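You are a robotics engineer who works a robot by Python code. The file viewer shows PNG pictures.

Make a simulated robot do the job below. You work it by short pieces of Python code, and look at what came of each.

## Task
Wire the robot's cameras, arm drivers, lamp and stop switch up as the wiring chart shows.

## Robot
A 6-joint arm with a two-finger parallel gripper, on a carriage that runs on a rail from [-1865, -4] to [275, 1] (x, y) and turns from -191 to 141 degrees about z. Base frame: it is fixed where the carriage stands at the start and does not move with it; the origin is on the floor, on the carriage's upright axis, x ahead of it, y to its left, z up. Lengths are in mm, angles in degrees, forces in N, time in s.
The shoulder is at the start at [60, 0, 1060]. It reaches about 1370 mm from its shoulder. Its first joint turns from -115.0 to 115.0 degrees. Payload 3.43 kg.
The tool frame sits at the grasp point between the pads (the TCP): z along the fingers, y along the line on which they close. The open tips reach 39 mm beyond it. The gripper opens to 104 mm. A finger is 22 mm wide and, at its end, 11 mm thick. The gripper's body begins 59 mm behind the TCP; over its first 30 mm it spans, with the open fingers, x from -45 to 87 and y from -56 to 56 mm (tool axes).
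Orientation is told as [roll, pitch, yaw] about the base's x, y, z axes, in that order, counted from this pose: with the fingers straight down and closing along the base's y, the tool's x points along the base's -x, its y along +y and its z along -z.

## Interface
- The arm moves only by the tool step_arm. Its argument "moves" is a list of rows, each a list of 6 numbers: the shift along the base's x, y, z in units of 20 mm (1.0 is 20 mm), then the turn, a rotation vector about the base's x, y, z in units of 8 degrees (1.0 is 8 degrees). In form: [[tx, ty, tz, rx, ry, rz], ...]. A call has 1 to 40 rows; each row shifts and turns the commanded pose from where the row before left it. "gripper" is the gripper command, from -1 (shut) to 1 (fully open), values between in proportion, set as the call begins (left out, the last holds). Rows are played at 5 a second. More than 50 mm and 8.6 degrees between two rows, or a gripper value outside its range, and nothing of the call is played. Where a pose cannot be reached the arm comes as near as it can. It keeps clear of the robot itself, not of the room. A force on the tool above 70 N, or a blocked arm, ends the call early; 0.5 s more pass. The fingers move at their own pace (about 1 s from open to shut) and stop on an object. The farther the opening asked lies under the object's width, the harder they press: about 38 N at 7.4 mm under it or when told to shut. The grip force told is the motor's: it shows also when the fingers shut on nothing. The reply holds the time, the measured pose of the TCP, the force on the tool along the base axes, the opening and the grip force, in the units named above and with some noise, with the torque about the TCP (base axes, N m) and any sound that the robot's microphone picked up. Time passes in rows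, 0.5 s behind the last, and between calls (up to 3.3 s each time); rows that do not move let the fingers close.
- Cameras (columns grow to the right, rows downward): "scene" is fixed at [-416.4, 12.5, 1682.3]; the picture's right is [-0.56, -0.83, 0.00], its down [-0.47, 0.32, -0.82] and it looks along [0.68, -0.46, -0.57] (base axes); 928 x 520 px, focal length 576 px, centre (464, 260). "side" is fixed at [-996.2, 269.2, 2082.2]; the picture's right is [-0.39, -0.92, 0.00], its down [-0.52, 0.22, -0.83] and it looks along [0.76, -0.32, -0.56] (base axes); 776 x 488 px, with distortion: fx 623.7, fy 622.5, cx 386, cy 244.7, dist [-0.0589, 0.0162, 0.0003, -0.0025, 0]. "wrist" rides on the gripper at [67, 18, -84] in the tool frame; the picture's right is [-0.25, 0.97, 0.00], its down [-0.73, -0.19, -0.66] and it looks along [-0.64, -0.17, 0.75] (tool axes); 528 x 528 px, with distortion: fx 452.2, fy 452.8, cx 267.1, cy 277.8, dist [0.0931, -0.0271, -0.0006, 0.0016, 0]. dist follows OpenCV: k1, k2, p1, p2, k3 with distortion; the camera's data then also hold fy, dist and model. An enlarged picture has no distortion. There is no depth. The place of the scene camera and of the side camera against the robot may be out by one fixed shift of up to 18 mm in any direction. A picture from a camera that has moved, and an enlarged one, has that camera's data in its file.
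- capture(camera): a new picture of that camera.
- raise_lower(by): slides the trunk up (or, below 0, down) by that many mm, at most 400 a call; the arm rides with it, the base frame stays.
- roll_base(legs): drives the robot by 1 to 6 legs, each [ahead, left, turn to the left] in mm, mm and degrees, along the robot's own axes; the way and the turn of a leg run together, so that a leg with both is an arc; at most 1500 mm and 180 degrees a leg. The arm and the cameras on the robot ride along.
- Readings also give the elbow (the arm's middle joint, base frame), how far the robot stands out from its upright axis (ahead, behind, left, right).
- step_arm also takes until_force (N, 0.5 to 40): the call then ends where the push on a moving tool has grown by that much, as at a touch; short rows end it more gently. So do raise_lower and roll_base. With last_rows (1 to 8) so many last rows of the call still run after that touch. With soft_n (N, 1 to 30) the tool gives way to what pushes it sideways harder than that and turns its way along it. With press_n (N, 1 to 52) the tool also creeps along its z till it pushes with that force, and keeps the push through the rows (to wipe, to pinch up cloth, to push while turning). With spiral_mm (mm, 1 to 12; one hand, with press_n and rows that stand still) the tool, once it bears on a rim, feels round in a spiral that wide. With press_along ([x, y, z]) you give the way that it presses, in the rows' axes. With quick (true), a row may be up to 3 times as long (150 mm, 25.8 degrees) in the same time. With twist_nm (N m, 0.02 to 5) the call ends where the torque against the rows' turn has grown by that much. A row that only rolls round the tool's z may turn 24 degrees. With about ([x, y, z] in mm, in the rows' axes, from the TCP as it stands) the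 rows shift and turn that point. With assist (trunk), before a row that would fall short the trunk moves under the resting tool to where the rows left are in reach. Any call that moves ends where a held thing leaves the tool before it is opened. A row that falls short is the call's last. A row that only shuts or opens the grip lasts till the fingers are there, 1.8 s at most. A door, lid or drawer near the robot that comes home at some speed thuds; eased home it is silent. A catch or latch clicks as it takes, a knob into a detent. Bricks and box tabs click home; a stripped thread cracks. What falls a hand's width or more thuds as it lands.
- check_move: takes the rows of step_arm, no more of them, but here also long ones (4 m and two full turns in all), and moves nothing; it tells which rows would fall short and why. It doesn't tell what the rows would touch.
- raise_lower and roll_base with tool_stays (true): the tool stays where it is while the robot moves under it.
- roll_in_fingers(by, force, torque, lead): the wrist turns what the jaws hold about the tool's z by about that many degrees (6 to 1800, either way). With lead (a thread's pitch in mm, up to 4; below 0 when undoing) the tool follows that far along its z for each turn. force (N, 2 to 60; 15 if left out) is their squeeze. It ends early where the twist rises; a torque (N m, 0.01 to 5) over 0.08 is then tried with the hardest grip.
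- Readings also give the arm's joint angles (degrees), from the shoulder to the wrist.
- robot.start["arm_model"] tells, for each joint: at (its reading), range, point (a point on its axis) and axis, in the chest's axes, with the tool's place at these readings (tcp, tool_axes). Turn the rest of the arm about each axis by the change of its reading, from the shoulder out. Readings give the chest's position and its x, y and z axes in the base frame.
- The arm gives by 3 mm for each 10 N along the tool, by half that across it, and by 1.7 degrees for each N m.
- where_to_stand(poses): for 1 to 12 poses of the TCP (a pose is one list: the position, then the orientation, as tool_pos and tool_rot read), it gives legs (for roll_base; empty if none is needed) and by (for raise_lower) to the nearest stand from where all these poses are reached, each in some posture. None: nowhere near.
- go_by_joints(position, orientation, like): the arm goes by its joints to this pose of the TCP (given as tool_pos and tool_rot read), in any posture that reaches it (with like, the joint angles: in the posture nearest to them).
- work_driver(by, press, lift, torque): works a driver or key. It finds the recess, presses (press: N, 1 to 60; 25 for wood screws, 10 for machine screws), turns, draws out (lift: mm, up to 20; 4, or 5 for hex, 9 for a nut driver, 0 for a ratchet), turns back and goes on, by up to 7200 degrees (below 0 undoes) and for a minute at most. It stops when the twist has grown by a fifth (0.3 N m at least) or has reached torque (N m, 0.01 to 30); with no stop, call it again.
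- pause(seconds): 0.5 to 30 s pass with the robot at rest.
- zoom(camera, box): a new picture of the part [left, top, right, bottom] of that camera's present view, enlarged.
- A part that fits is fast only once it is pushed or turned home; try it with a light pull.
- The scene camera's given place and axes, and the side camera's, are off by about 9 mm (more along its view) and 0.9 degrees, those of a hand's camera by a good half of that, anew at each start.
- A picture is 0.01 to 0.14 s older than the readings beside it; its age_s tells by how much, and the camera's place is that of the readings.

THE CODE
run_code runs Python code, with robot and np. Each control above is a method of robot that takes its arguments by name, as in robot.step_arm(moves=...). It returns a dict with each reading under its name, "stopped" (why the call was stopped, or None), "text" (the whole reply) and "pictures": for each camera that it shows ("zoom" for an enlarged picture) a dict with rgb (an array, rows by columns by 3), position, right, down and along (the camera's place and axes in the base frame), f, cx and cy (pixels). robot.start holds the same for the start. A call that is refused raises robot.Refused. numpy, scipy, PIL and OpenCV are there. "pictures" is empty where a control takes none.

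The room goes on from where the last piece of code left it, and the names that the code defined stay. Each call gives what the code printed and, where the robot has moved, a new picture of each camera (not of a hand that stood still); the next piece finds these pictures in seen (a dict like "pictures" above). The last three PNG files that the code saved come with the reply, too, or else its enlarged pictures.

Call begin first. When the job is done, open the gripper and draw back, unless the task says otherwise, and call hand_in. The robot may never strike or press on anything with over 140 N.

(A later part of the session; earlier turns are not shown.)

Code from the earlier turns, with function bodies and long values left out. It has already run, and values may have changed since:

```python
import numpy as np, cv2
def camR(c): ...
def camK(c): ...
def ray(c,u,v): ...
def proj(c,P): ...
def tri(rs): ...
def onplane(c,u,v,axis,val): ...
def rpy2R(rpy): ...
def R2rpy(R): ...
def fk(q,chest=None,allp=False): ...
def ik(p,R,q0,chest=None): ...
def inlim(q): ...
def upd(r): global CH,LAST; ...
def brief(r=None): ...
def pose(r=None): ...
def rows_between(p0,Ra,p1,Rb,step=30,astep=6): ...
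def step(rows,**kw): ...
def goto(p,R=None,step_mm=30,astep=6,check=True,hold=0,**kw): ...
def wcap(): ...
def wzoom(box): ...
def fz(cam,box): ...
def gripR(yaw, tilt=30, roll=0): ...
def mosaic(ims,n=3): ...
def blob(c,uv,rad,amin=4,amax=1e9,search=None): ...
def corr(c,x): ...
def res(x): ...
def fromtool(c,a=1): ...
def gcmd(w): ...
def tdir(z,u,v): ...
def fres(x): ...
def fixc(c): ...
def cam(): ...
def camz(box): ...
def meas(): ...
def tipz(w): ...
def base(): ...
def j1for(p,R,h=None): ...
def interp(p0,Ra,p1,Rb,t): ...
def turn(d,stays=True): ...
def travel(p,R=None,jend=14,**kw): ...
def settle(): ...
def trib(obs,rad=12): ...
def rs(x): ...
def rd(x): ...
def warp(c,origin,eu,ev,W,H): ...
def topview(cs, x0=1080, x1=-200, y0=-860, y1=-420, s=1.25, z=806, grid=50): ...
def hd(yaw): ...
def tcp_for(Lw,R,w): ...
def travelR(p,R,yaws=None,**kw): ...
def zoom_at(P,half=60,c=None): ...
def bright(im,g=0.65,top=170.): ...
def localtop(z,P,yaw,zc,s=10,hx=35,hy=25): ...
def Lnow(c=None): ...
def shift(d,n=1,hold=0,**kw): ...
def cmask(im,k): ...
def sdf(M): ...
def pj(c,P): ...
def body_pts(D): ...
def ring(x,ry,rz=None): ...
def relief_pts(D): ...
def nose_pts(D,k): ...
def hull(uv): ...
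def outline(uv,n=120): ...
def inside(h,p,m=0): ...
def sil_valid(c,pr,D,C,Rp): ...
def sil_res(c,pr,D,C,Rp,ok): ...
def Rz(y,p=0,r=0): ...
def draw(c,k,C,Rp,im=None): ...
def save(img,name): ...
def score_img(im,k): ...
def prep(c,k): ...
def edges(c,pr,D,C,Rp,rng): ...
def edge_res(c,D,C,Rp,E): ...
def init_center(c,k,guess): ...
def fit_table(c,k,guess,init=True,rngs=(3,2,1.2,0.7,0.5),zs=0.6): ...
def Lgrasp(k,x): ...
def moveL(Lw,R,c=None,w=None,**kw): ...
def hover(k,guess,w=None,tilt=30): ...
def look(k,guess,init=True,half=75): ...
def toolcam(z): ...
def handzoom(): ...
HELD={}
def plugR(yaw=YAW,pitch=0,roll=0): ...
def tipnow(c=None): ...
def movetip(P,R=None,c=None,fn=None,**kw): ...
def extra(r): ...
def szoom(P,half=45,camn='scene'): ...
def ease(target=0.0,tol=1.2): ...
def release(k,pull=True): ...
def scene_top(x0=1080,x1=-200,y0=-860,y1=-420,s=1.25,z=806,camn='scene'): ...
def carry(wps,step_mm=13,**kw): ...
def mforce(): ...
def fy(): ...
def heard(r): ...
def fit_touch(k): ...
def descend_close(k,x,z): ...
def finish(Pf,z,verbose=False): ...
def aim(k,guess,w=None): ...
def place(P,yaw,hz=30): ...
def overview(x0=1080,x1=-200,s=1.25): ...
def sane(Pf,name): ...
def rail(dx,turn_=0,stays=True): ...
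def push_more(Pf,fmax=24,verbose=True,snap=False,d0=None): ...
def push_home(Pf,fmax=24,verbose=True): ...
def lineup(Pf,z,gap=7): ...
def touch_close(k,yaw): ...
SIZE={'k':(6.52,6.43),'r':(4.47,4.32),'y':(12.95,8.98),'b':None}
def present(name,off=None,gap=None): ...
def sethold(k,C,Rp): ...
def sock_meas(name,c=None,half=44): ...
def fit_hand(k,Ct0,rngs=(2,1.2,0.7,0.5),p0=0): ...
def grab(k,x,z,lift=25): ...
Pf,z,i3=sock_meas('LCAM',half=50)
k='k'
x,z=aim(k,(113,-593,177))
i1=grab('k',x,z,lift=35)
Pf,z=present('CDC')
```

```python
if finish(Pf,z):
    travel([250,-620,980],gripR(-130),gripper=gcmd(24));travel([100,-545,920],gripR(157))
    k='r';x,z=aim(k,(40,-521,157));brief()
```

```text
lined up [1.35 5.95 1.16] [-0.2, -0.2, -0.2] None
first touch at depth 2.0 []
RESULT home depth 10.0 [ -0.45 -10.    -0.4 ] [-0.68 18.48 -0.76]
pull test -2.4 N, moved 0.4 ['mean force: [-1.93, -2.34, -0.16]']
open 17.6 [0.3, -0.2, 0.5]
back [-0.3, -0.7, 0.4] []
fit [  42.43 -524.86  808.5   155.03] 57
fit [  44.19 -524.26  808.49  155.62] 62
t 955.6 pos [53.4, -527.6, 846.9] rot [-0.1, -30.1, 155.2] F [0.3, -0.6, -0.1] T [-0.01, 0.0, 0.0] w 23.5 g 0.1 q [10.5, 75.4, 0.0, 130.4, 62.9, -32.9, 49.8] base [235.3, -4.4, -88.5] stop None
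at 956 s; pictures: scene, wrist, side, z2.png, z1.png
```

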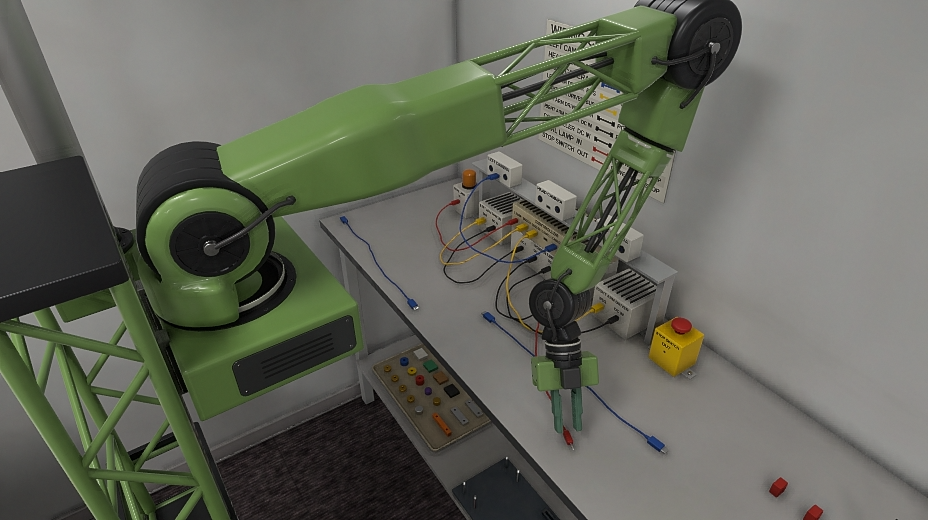

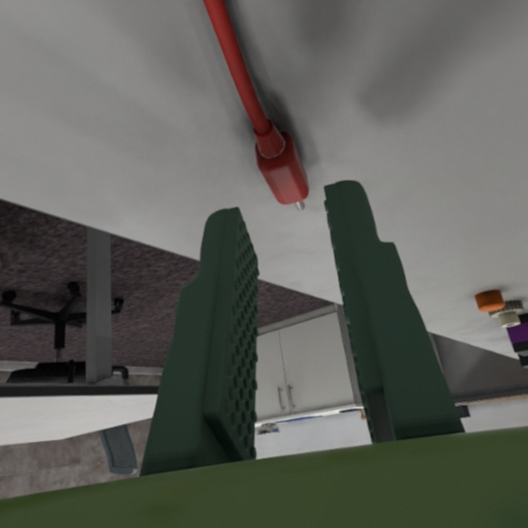

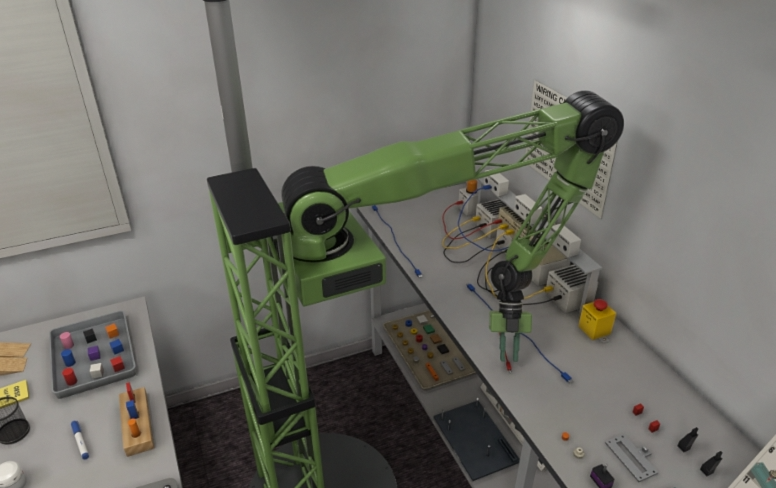

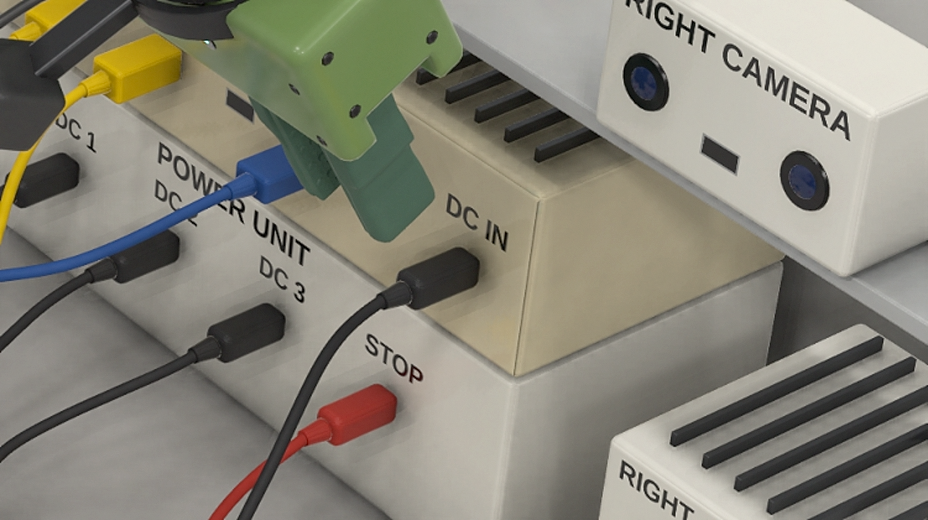

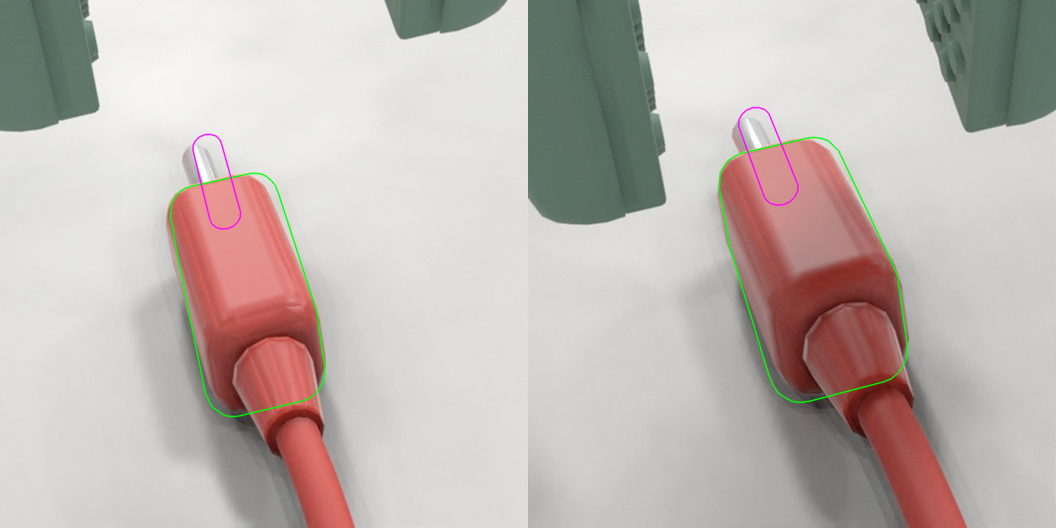

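```python
x[3]=157
i1=grab('r',x,z,lift=25);save(np.hstack([HELD['im'],i1]),'z3.png')
carry([([35,-575,868],175),([50,-695,870],-135),([75,-758,858],-92)],step_mm=10)
Pf,z=present('SOUT');sane(Pf,'SOUT');brief()
```

```text
touch True [  50.92 -526.96  803.01]
at touch: along,side,yaw [ 0.99  0.65 -0.8 ] 57
closed 12.1 38.0 [0.0, 0.6, 0.6]
hand fit d(along,up,pitch,y) [ 1.58 -0.06 -2.64  0.37] n 37 33
hand fit d(along,up,pitch,y) [ 1.45 -0.04 -2.9   0.23] n 30 25
tip change in hand [-0.13  0.   -0.1 ]
SOUT on plane [  69.65 -807.6   848.78] size [4.53 4.36] size depth -2.0 fused [  69.76 -806.7   849.09]
tip-socket [ 5.47 18.71 -1.16] [0.1, 0.1, 0.1]
t 974.8 pos [76.3, -746.0, 866.1] rot [0.1, -29.9, -90.1] F [0.1, 0.1, 0.1] T [0.0, 0.0, 0.0] w 12.1 g 37.8 q [-0.9, 71.9, 0.0, 122.9, -9.7, -44.5, -4.6] base [226.4, 1.7, -104.2] stop None
at 975 s; pictures: scene, wrist, side, z3.png, z1.png
```

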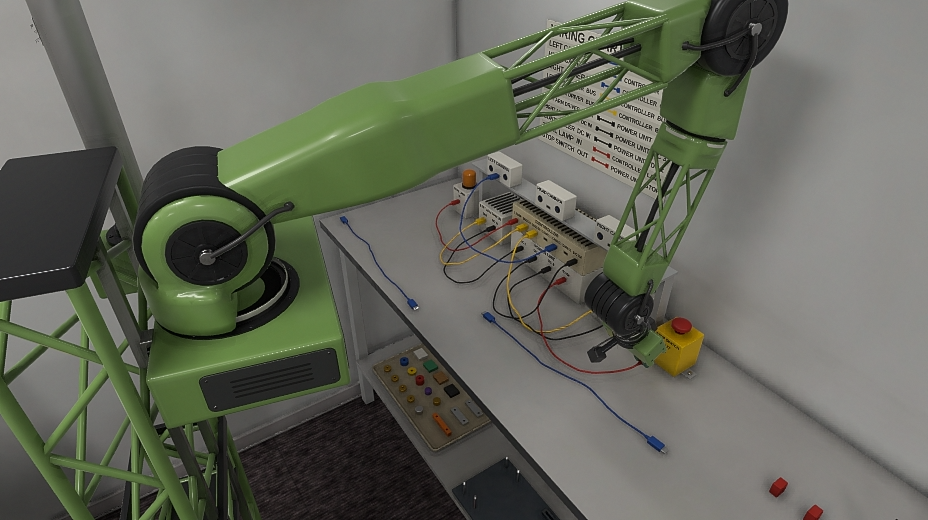

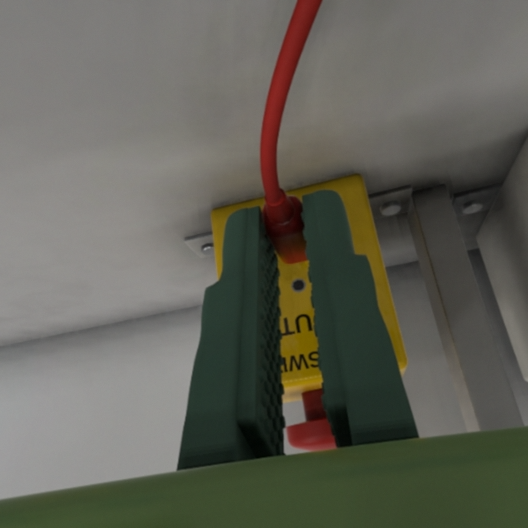

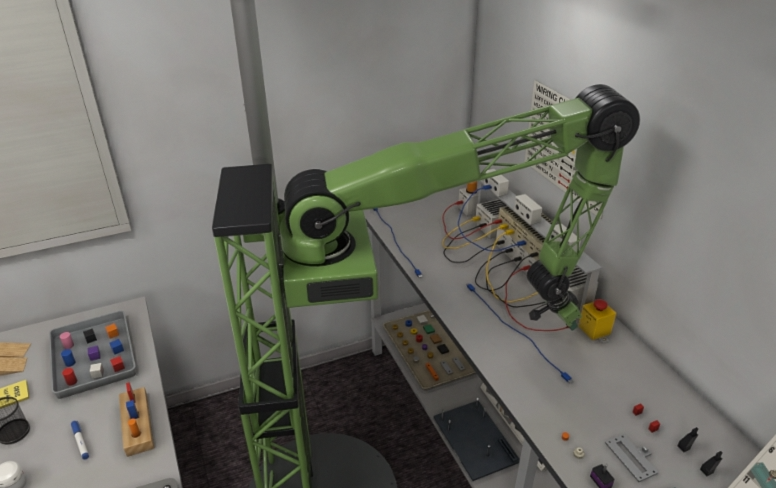

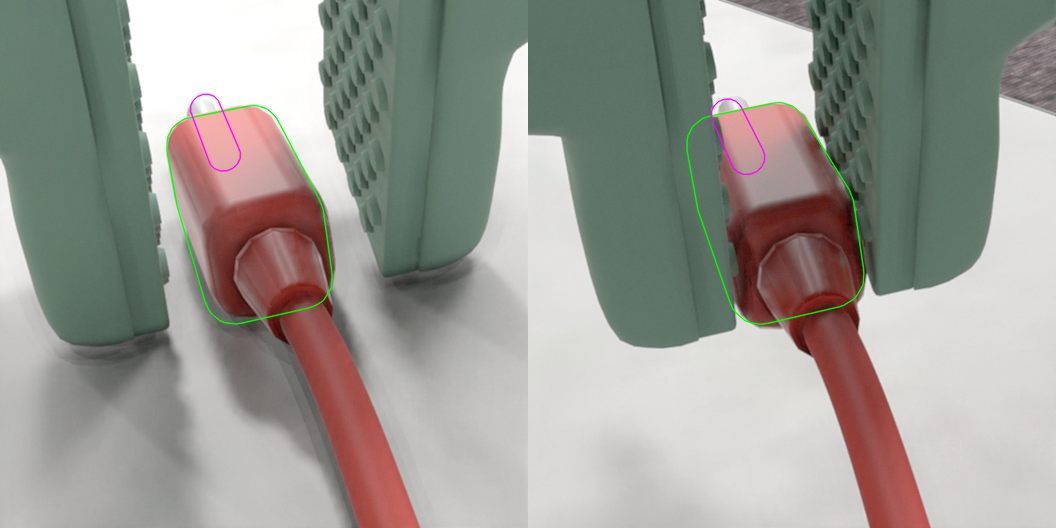

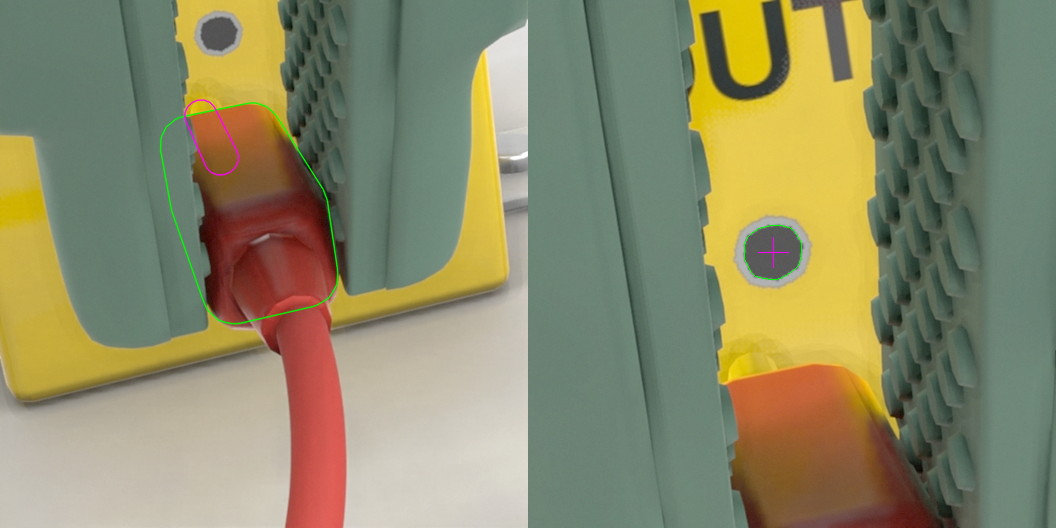

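```python
if finish(Pf,z):
    travel([160,-640,990],gripR(-85),gripper=gcmd(28));travel([360,-595,950],gripR(0))
    k='b';x,z=aim(k,(397,-601,1));brief()
    save(bright(szoom([380,-650,830],45)['rgb'],0.8,200),'z3.png')
```

```text
lined up [ 0.76  7.23 -0.75] [0.2, 0.3, -0.7] None
first touch at depth 6.8 []
RESULT home depth 17.7 [  1.83 -17.7   -1.08] [-0.48 20.01 -1.37]
pull test -3.6 N, moved 0.4 ['mean force: [1.24, -3.6, 0.39]']
open 17.8 [-0.9, 0.2, 0.0]
back [-0.4, 0.3, 0.6] []
fit [ 397.17 -602.18  807.29   -0.  ] 58
fit [ 399.12 -602.08  807.29    2.51] 89
t 1016.9 pos [384.6, -601.6, 846.8] rot [-0.5, -30.1, 0.3] F [0.7, -0.3, -0.7] T [-0.02, 0.02, -0.04] w 27.3 g 0.0 q [-1.7, 74.8, 0.0, 128.1, -52.8, -38.8, -38.9] base [229.8, 0.3, -87.0] stop None
at 1017 s; pictures: scene, wrist, side, z2.png, z1.png, z3.png
```

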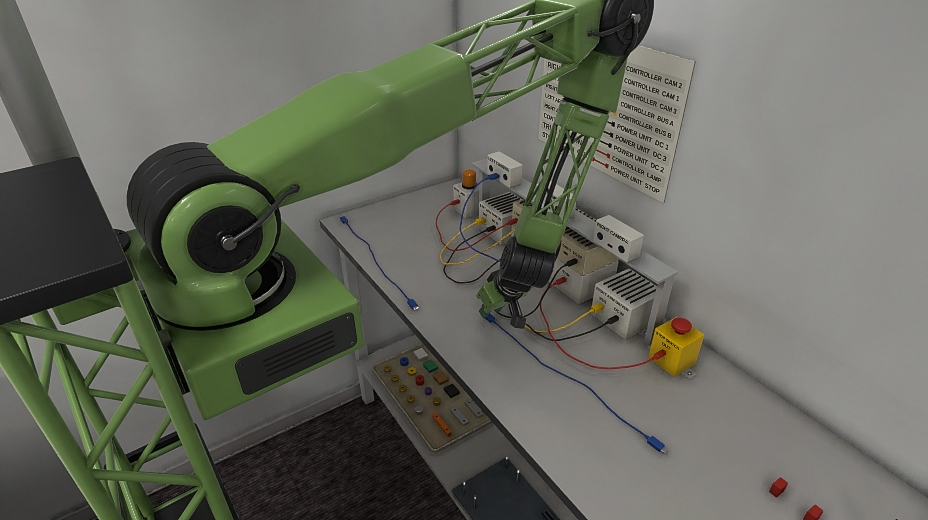

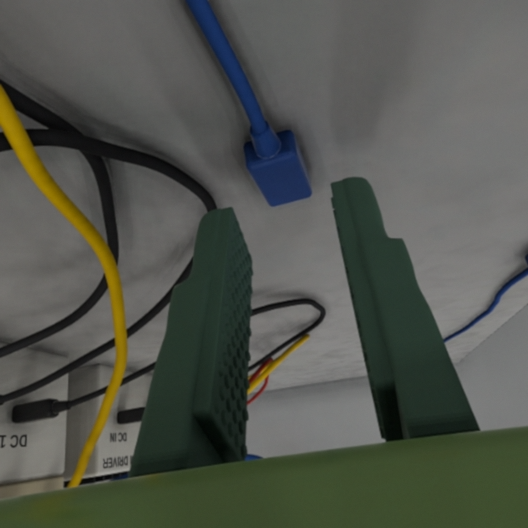

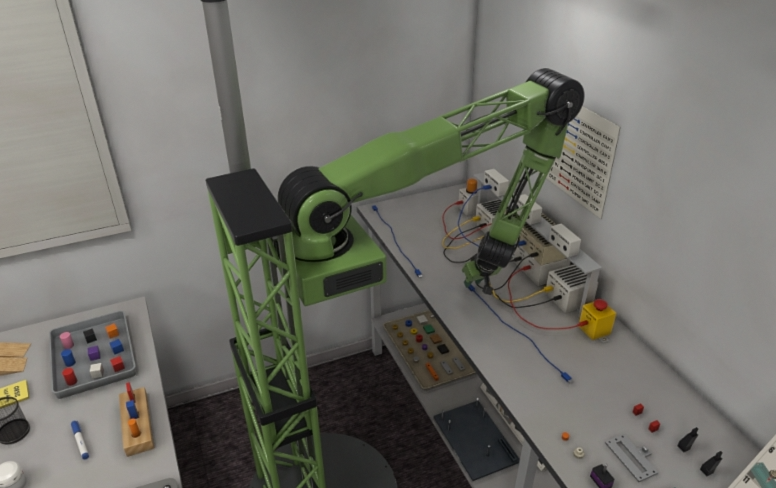

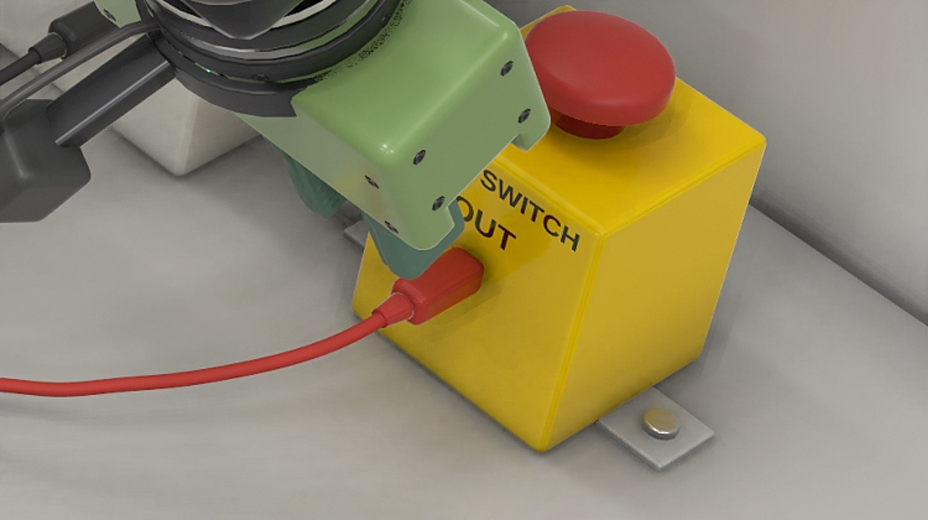

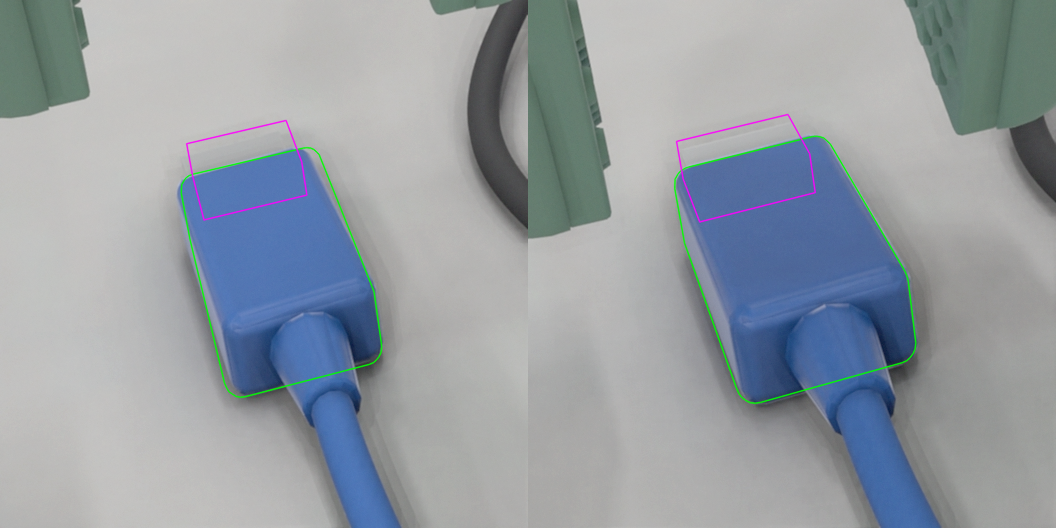

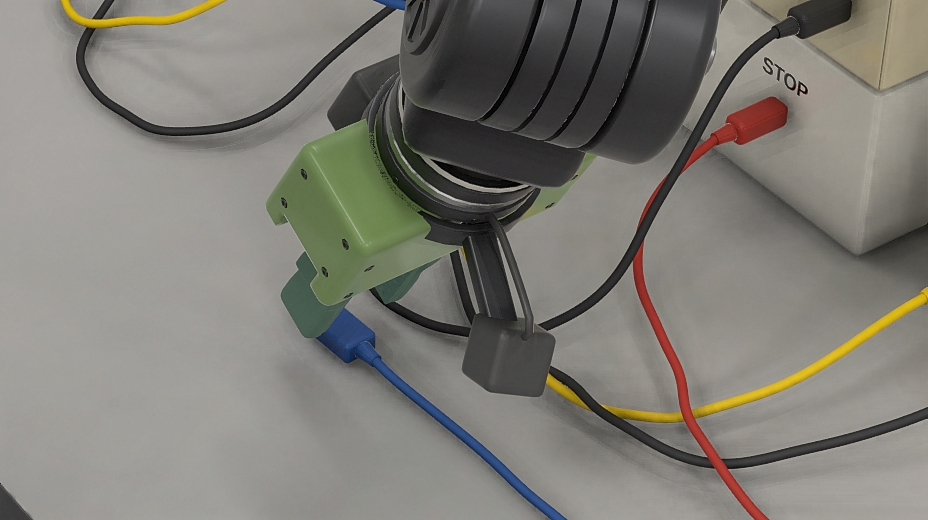

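```python
import inspect
i1=grab('b',x,z,lift=35);save(i1,'z1.png');brief()
```

```text
touch True [ 390.54 -603.14  801.83]
at touch: along,side,yaw [ 0.88 -0.37 -1.74] 54
closed 16.0 37.8 [0.7, -0.2, 0.3]
hand fit d(along,up,pitch,y) [ 0.1  -0.32 -0.16  0.09] n 39 35
t 1023.9 pos [387.8, -601.7, 860.1] rot [0.1, -29.9, 0.8] F [-0.2, 0.3, -0.1] T [-0.02, -0.01, -0.01] w 16.0 g 37.7 q [-1.9, 73.3, 0.0, 128.6, -54.6, -37.5, -37.2] base [229.8, 0.3, -86.9] stop None
at 1024 s; pictures: scene, wrist, side, z1.png
```

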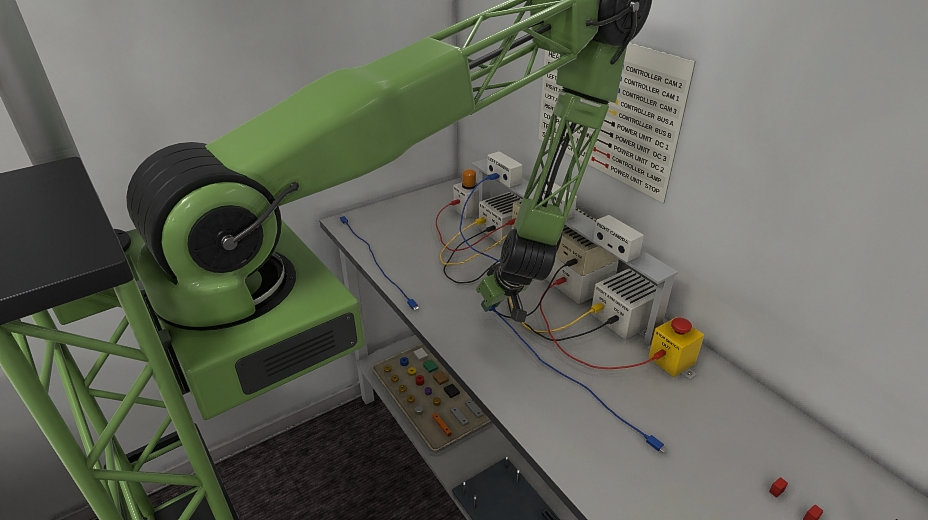

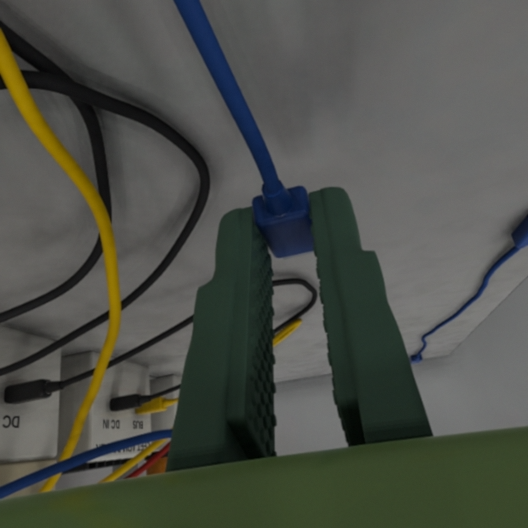

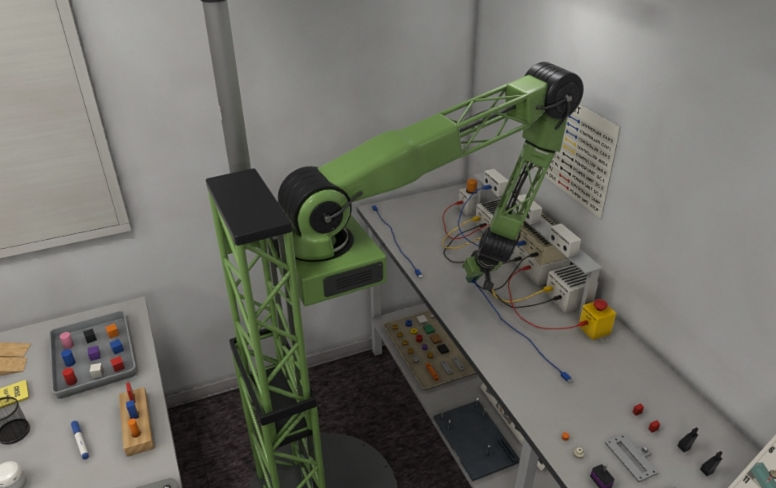

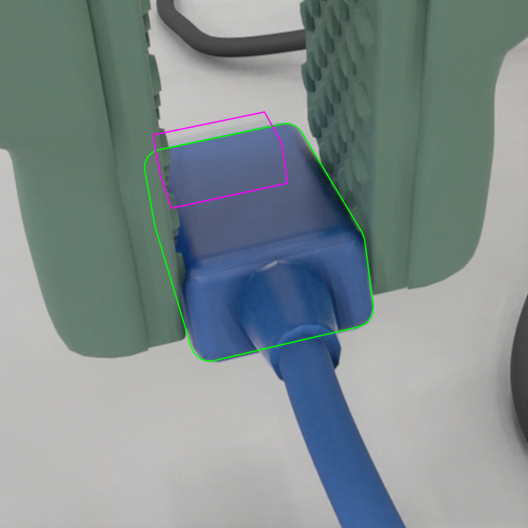

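```python
carry([([410,-620,900],-15),([395,-690,940],-60),([388,-750,928],-90)],step_mm=10)
Pf,z=present('CAM3',off=7.5);sane(Pf,'CAM3');print(Pf);brief()
```

```text
hand fit d(along,up,pitch,y) [ 0.06 -0.31 -0.18  0.05] n 38 32
tip change in hand [-0.04  0.    0.01]
CAM3 on plane [ 381.12 -807.6   918.55] size [13.23  5.64] size depth 1.3 fused [ 380.98 -808.65  918.17]
tip-socket [ 8.25 24.63  0.48] [-0.1, 0.8, 0.1]
[ 380.98 -808.65  918.17]
t 1031.9 pos [390.9, -748.0, 937.6] rot [0.3, -30.3, -90.3] F [-0.1, 0.8, 0.1] T [0.03, 0.0, -0.03] w 16.0 g 37.8 q [-12.1, 65.3, 0.0, 126.0, 11.5, -41.2, 4.7] base [229.8, 0.3, -86.9] stop None
at 1032 s; pictures: scene, wrist, side, z1.png
```

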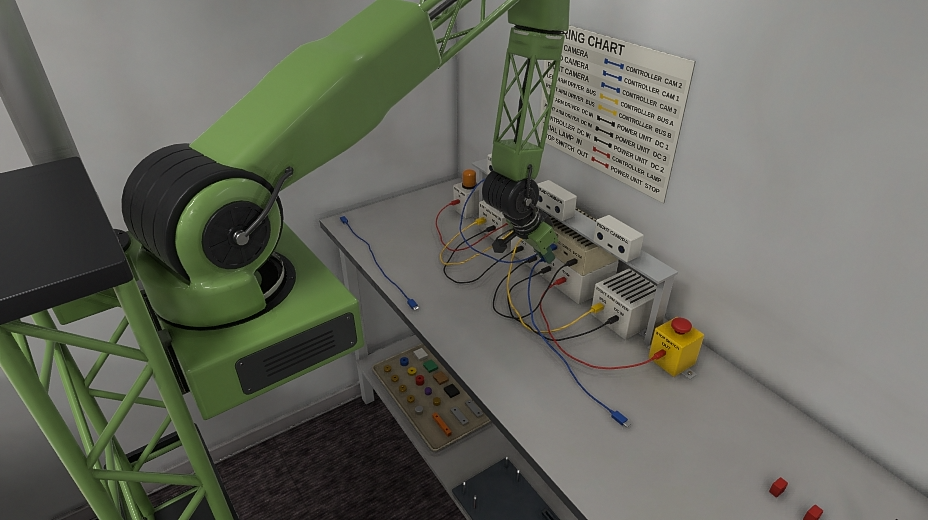

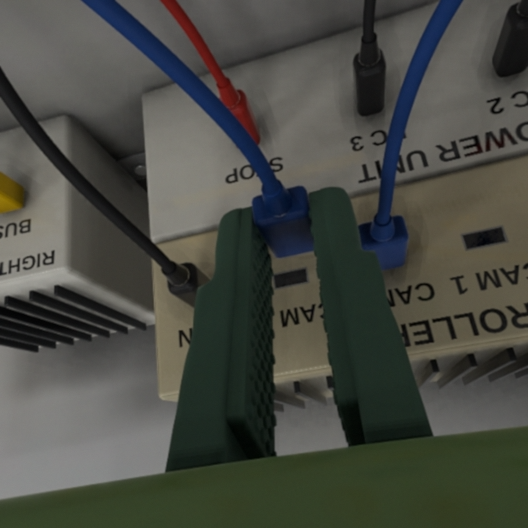

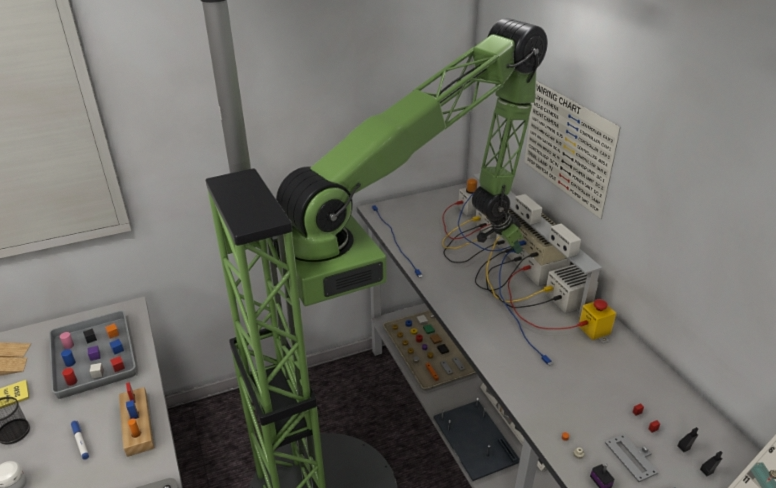

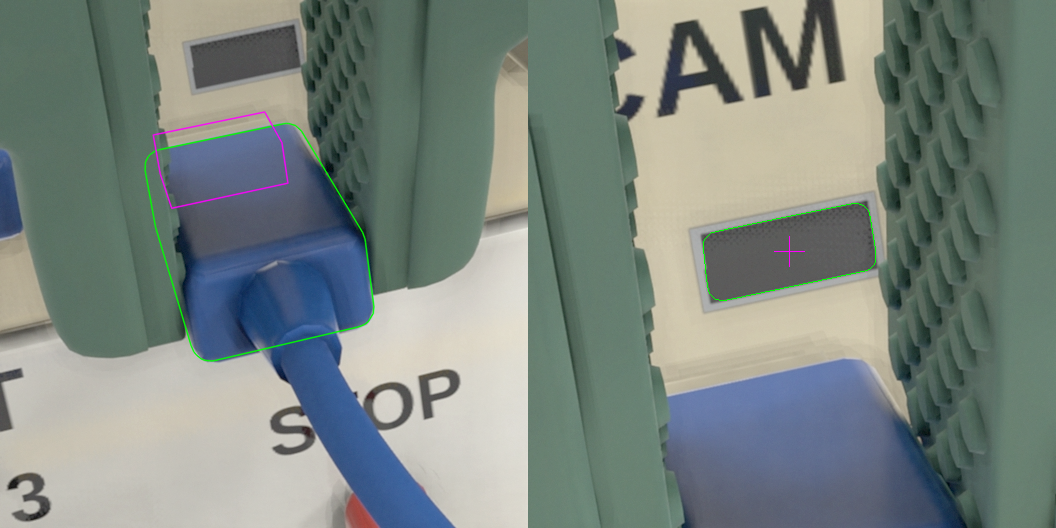

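```python
ok=finish(Pf,z);brief()
```

```text
lined up [ 0.73  7.3  -1.48] [-0.3, -0.5, 0.1] None
first touch at depth 1.3 []
RESULT home depth 11.9 [ -0.18 -11.87  -0.92] [ 0.83 19.16 -0.03]
pull test -3.5 N, moved 0.5 ['mean force: [0.54, -3.53, 0.28]']
open 21.6 [0.1, 0.4, 0.6]
back [-0.4, 0.4, -0.6] []
t 1057.9 pos [383.4, -752.5, 981.4] rot [-0.3, -29.9, -90.6] F [-0.4, 0.4, -0.6] T [-0.01, -0.02, 0.03] w 21.6 g 0.2 q [-11.5, 61.3, 0.0, 127.4, 12.5, -38.3, 3.2] base [229.8, 0.3, -86.9] stop None
at 1058 s; pictures: scene, wrist, side, z2.png
```

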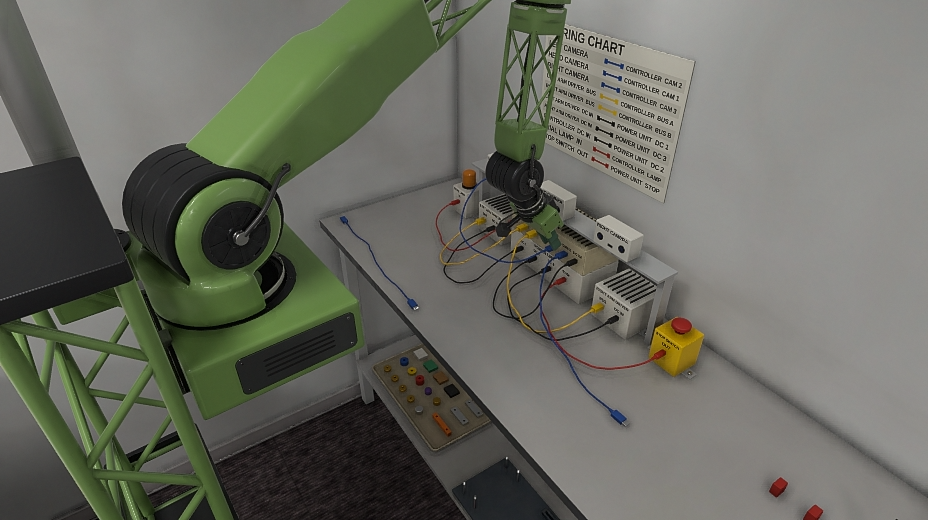

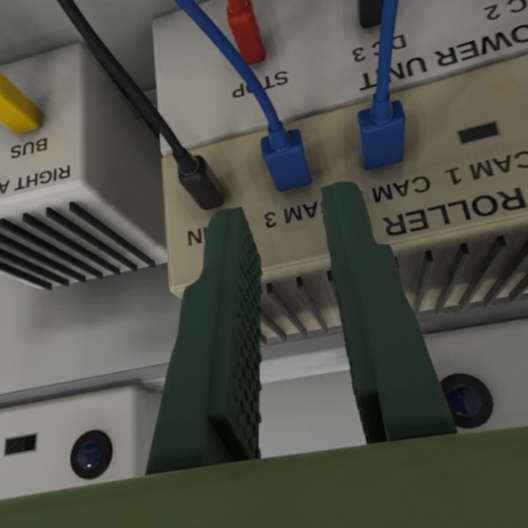

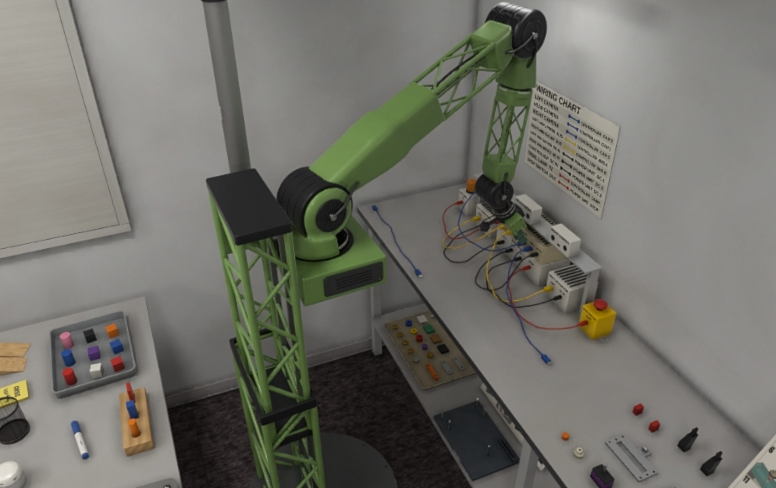

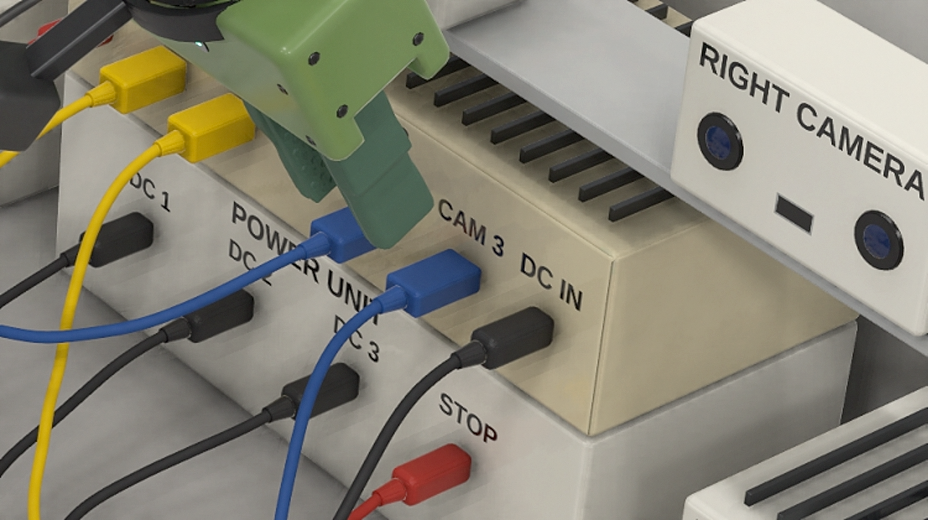

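```python
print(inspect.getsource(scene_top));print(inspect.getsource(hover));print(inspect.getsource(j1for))
shift([0,40,70],6,0)
travel([420,-600,1120],gripR(-90),gripper=gcmd(24),jend=18);brief()
r=scene_top(-100,1040,s=1.0)
```

```text
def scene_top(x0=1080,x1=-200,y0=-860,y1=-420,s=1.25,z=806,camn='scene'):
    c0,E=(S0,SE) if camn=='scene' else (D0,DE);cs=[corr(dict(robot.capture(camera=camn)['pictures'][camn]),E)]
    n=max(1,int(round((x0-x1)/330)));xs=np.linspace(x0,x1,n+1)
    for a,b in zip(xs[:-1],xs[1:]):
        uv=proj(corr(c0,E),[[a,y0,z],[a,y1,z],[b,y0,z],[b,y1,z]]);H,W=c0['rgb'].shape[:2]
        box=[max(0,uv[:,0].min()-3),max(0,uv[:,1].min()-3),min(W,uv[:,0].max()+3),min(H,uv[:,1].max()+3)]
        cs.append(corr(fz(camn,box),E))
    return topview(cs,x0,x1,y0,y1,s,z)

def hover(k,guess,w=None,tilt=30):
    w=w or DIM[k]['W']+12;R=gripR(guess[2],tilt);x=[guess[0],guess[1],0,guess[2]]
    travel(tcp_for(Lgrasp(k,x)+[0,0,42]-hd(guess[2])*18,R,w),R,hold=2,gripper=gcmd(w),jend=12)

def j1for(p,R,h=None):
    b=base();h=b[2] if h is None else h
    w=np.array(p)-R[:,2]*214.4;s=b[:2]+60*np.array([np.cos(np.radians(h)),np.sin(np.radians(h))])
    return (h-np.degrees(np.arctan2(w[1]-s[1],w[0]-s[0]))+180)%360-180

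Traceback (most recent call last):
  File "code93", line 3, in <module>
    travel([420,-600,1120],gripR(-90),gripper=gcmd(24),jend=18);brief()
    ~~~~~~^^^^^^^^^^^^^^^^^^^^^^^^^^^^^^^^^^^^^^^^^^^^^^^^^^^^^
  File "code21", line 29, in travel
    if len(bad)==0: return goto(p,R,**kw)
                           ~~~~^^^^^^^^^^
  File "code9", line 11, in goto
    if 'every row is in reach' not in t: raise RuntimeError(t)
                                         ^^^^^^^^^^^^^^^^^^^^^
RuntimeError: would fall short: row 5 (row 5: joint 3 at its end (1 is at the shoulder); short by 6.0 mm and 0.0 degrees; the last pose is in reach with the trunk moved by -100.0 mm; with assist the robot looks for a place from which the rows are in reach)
at 1063 s; pictures: scene, wrist, side
```

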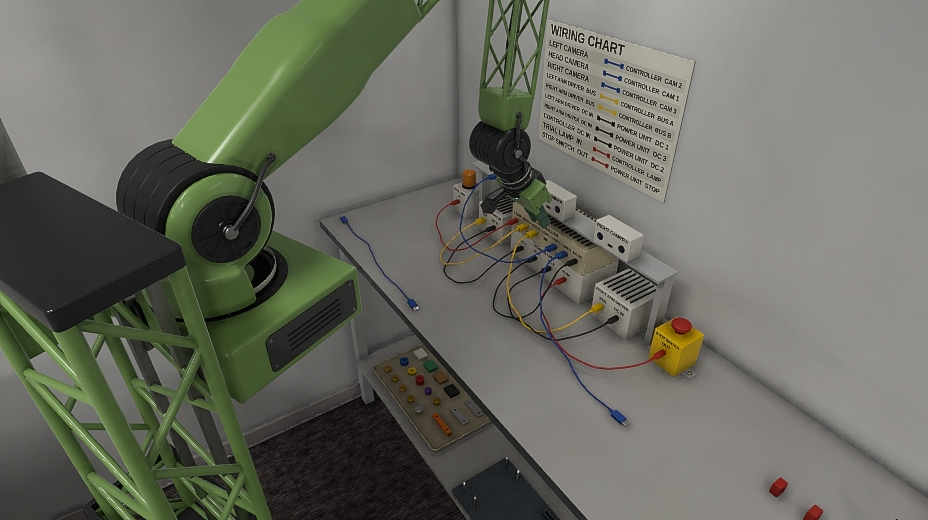

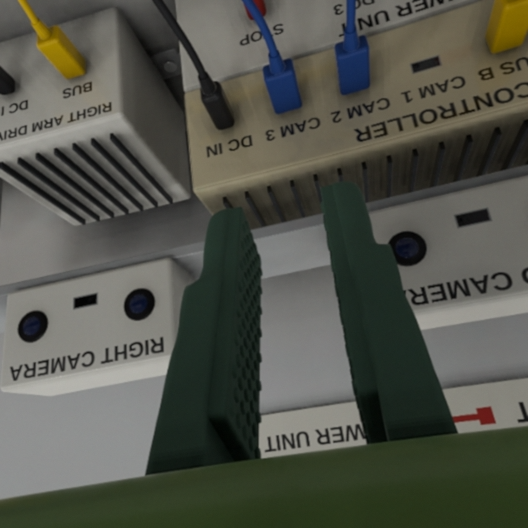

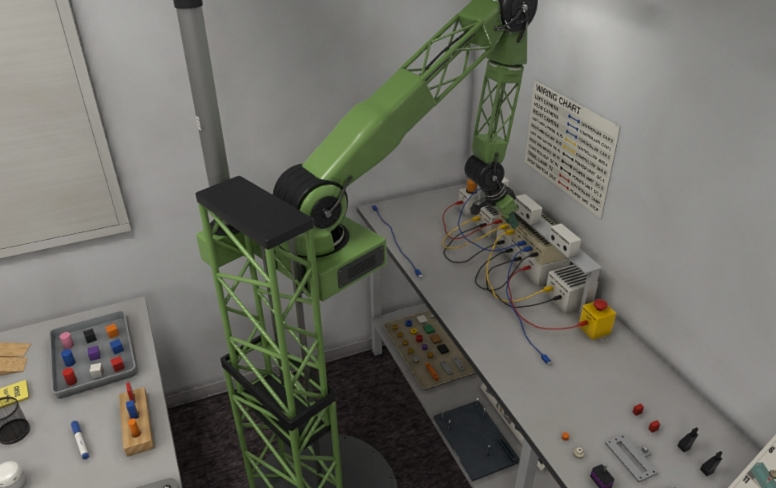

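```python
brief()
r=scene_top(1040,-100,s=1.1)
print(type(r))
save(r,'z1.png')
```

```text
t 1062.8 pos [382.8, -712.5, 1051.9] rot [-0.1, -30.0, -90.4] F [-0.5, -0.1, 0.5] T [-0.01, 0.01, 0.01] w 21.6 g 0.0 q [8.4, 54.6, 0.0, 134.3, 11.2, -38.7, 3.3] base [231.2, 1.5, -68.4] stop None
<class 'numpy.ndarray'>
at 1063 s; pictures: z1.png
```

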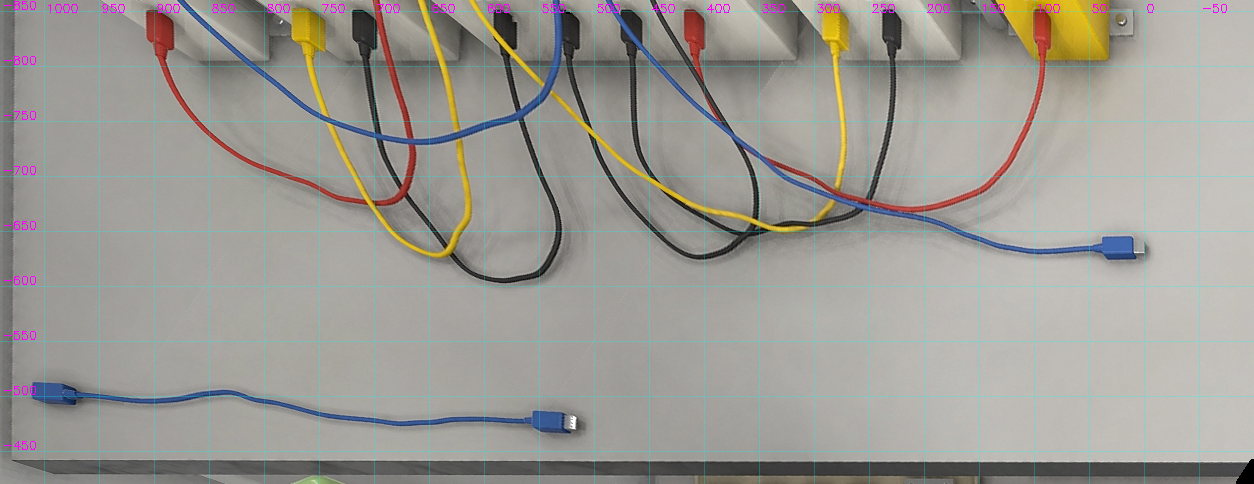

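```python
travel([470,-620,1040],gripR(-120),gripper=gcmd(28),jend=18);brief()
travel([545,-490,930],gripR(-178),gripper=gcmd(28),jend=14);brief()
k='b';x,z=aim(k,(541,-477,-179));print(x);brief()
```

```text
t 1064.2 pos [469.2, -619.9, 1041.0] rot [0.4, -29.9, -120.1] F [0.1, 0.3, 0.4] T [0.02, -0.03, 0.0] w 27.7 g 0.1 q [-8.0, 56.0, 0.0, 136.8, 44.5, -38.0, 18.5] base [231.1, 1.5, -68.4] stop None
t 1070.1 pos [543.3, -491.1, 931.1] rot [0.1, -30.3, -177.9] F [0.1, 0.4, -0.2] T [0.01, -0.05, 0.0] w 27.7 g 0.0 q [0.7, 66.2, 0.0, 127.8, 103.5, -23.9, 28.1] base [233.1, 0.7, -48.4] stop None
fit [ 541.17 -476.61  807.27 -183.13] 100
fit [ 542.01 -475.83  807.28 -186.25] 48
[ 541.63 -475.8   807.28 -184.69]
t 1072.2 pos [552.1, -477.6, 845.0] rot [0.3, -29.9, 176.8] F [0.1, 0.5, -0.4] T [0.0, -0.02, -0.02] w 27.7 g 0.0 q [-0.1, 73.9, 0.0, 123.0, 103.2, -21.5, 34.8] base [233.0, 0.7, -48.4] stop None
at 1072 s; pictures: scene, wrist, side, z1.png
```

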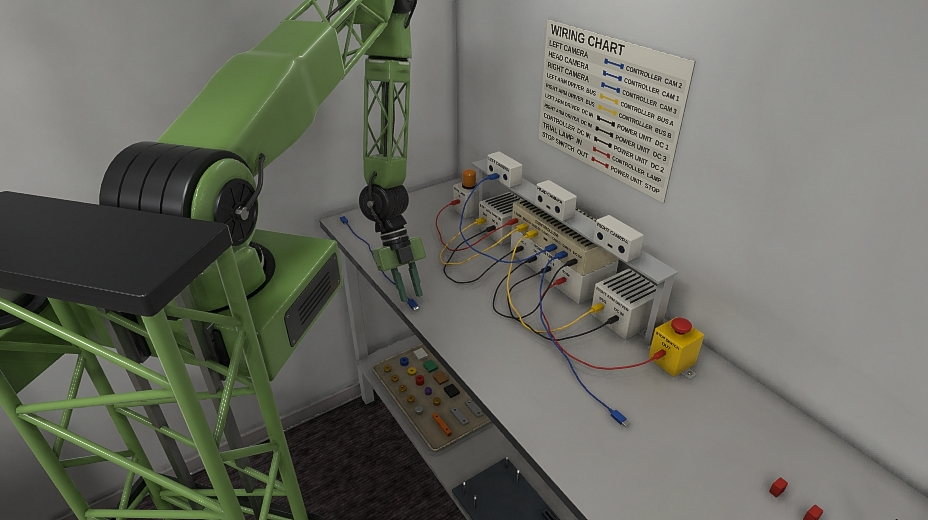

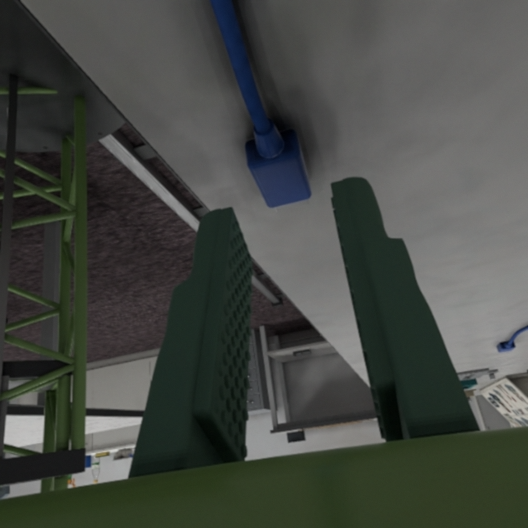

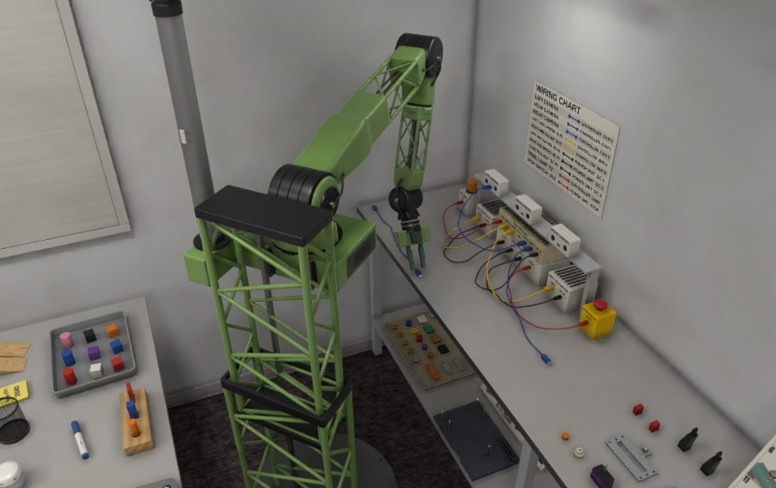

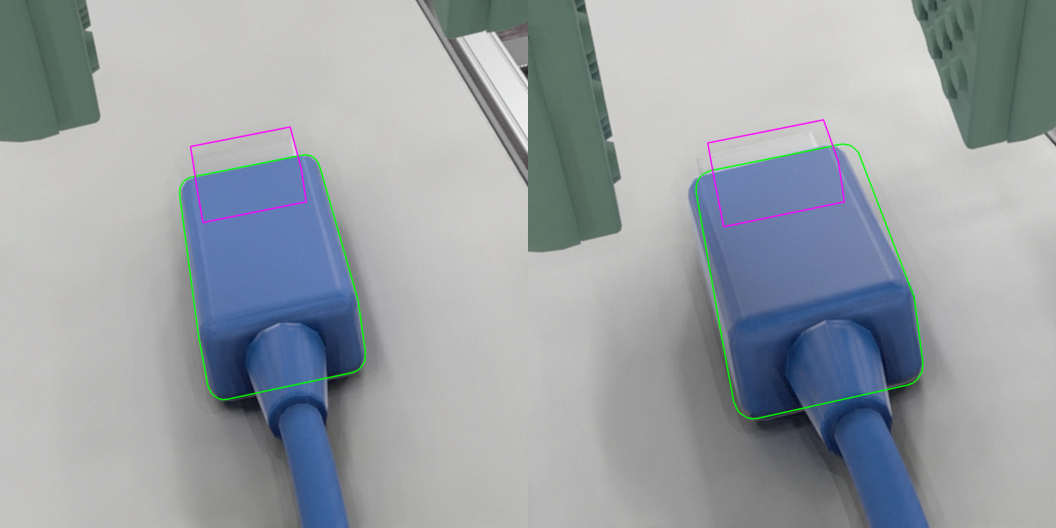

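```python
for g in [(541.2,-476.6,-182),(541.2,-476.8,-180.5)]:
    x2,sc,i2,z2=look(k,np.array(g),False);print(x2,sc)
save(i2,'z1.png')
```

```text
fit [ 542.01 -475.86  807.28 -186.37] 49
[ 542.01 -475.86  807.28 -186.37] 49
fit [ 542.02 -475.9   807.28 -186.06] 48
[ 542.02 -475.9   807.28 -186.06] 48
at 1072 s; pictures: z1.png
```

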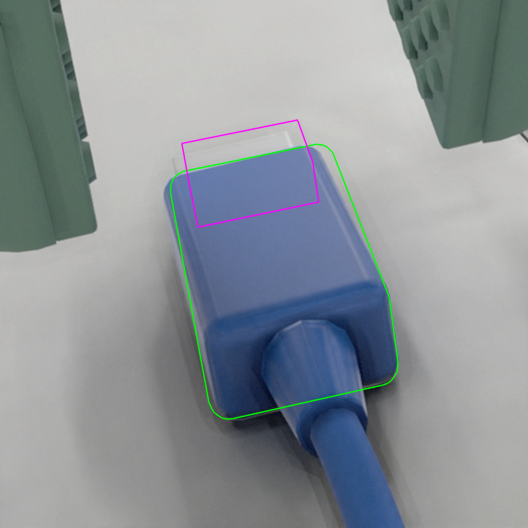

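```python
ims=[]
for xx in ([541.5,-476.6,807.27,-183.1],[541.7,-476.6,807.27,-181.8]):
    xx=np.array(xx);ims.append(draw(z2,k,xx[:3],Rz(xx[3]))[::-1,::-1])
save(np.hstack(ims),'z1.png')
```

```text
at 1072 s; pictures: z1.png
```

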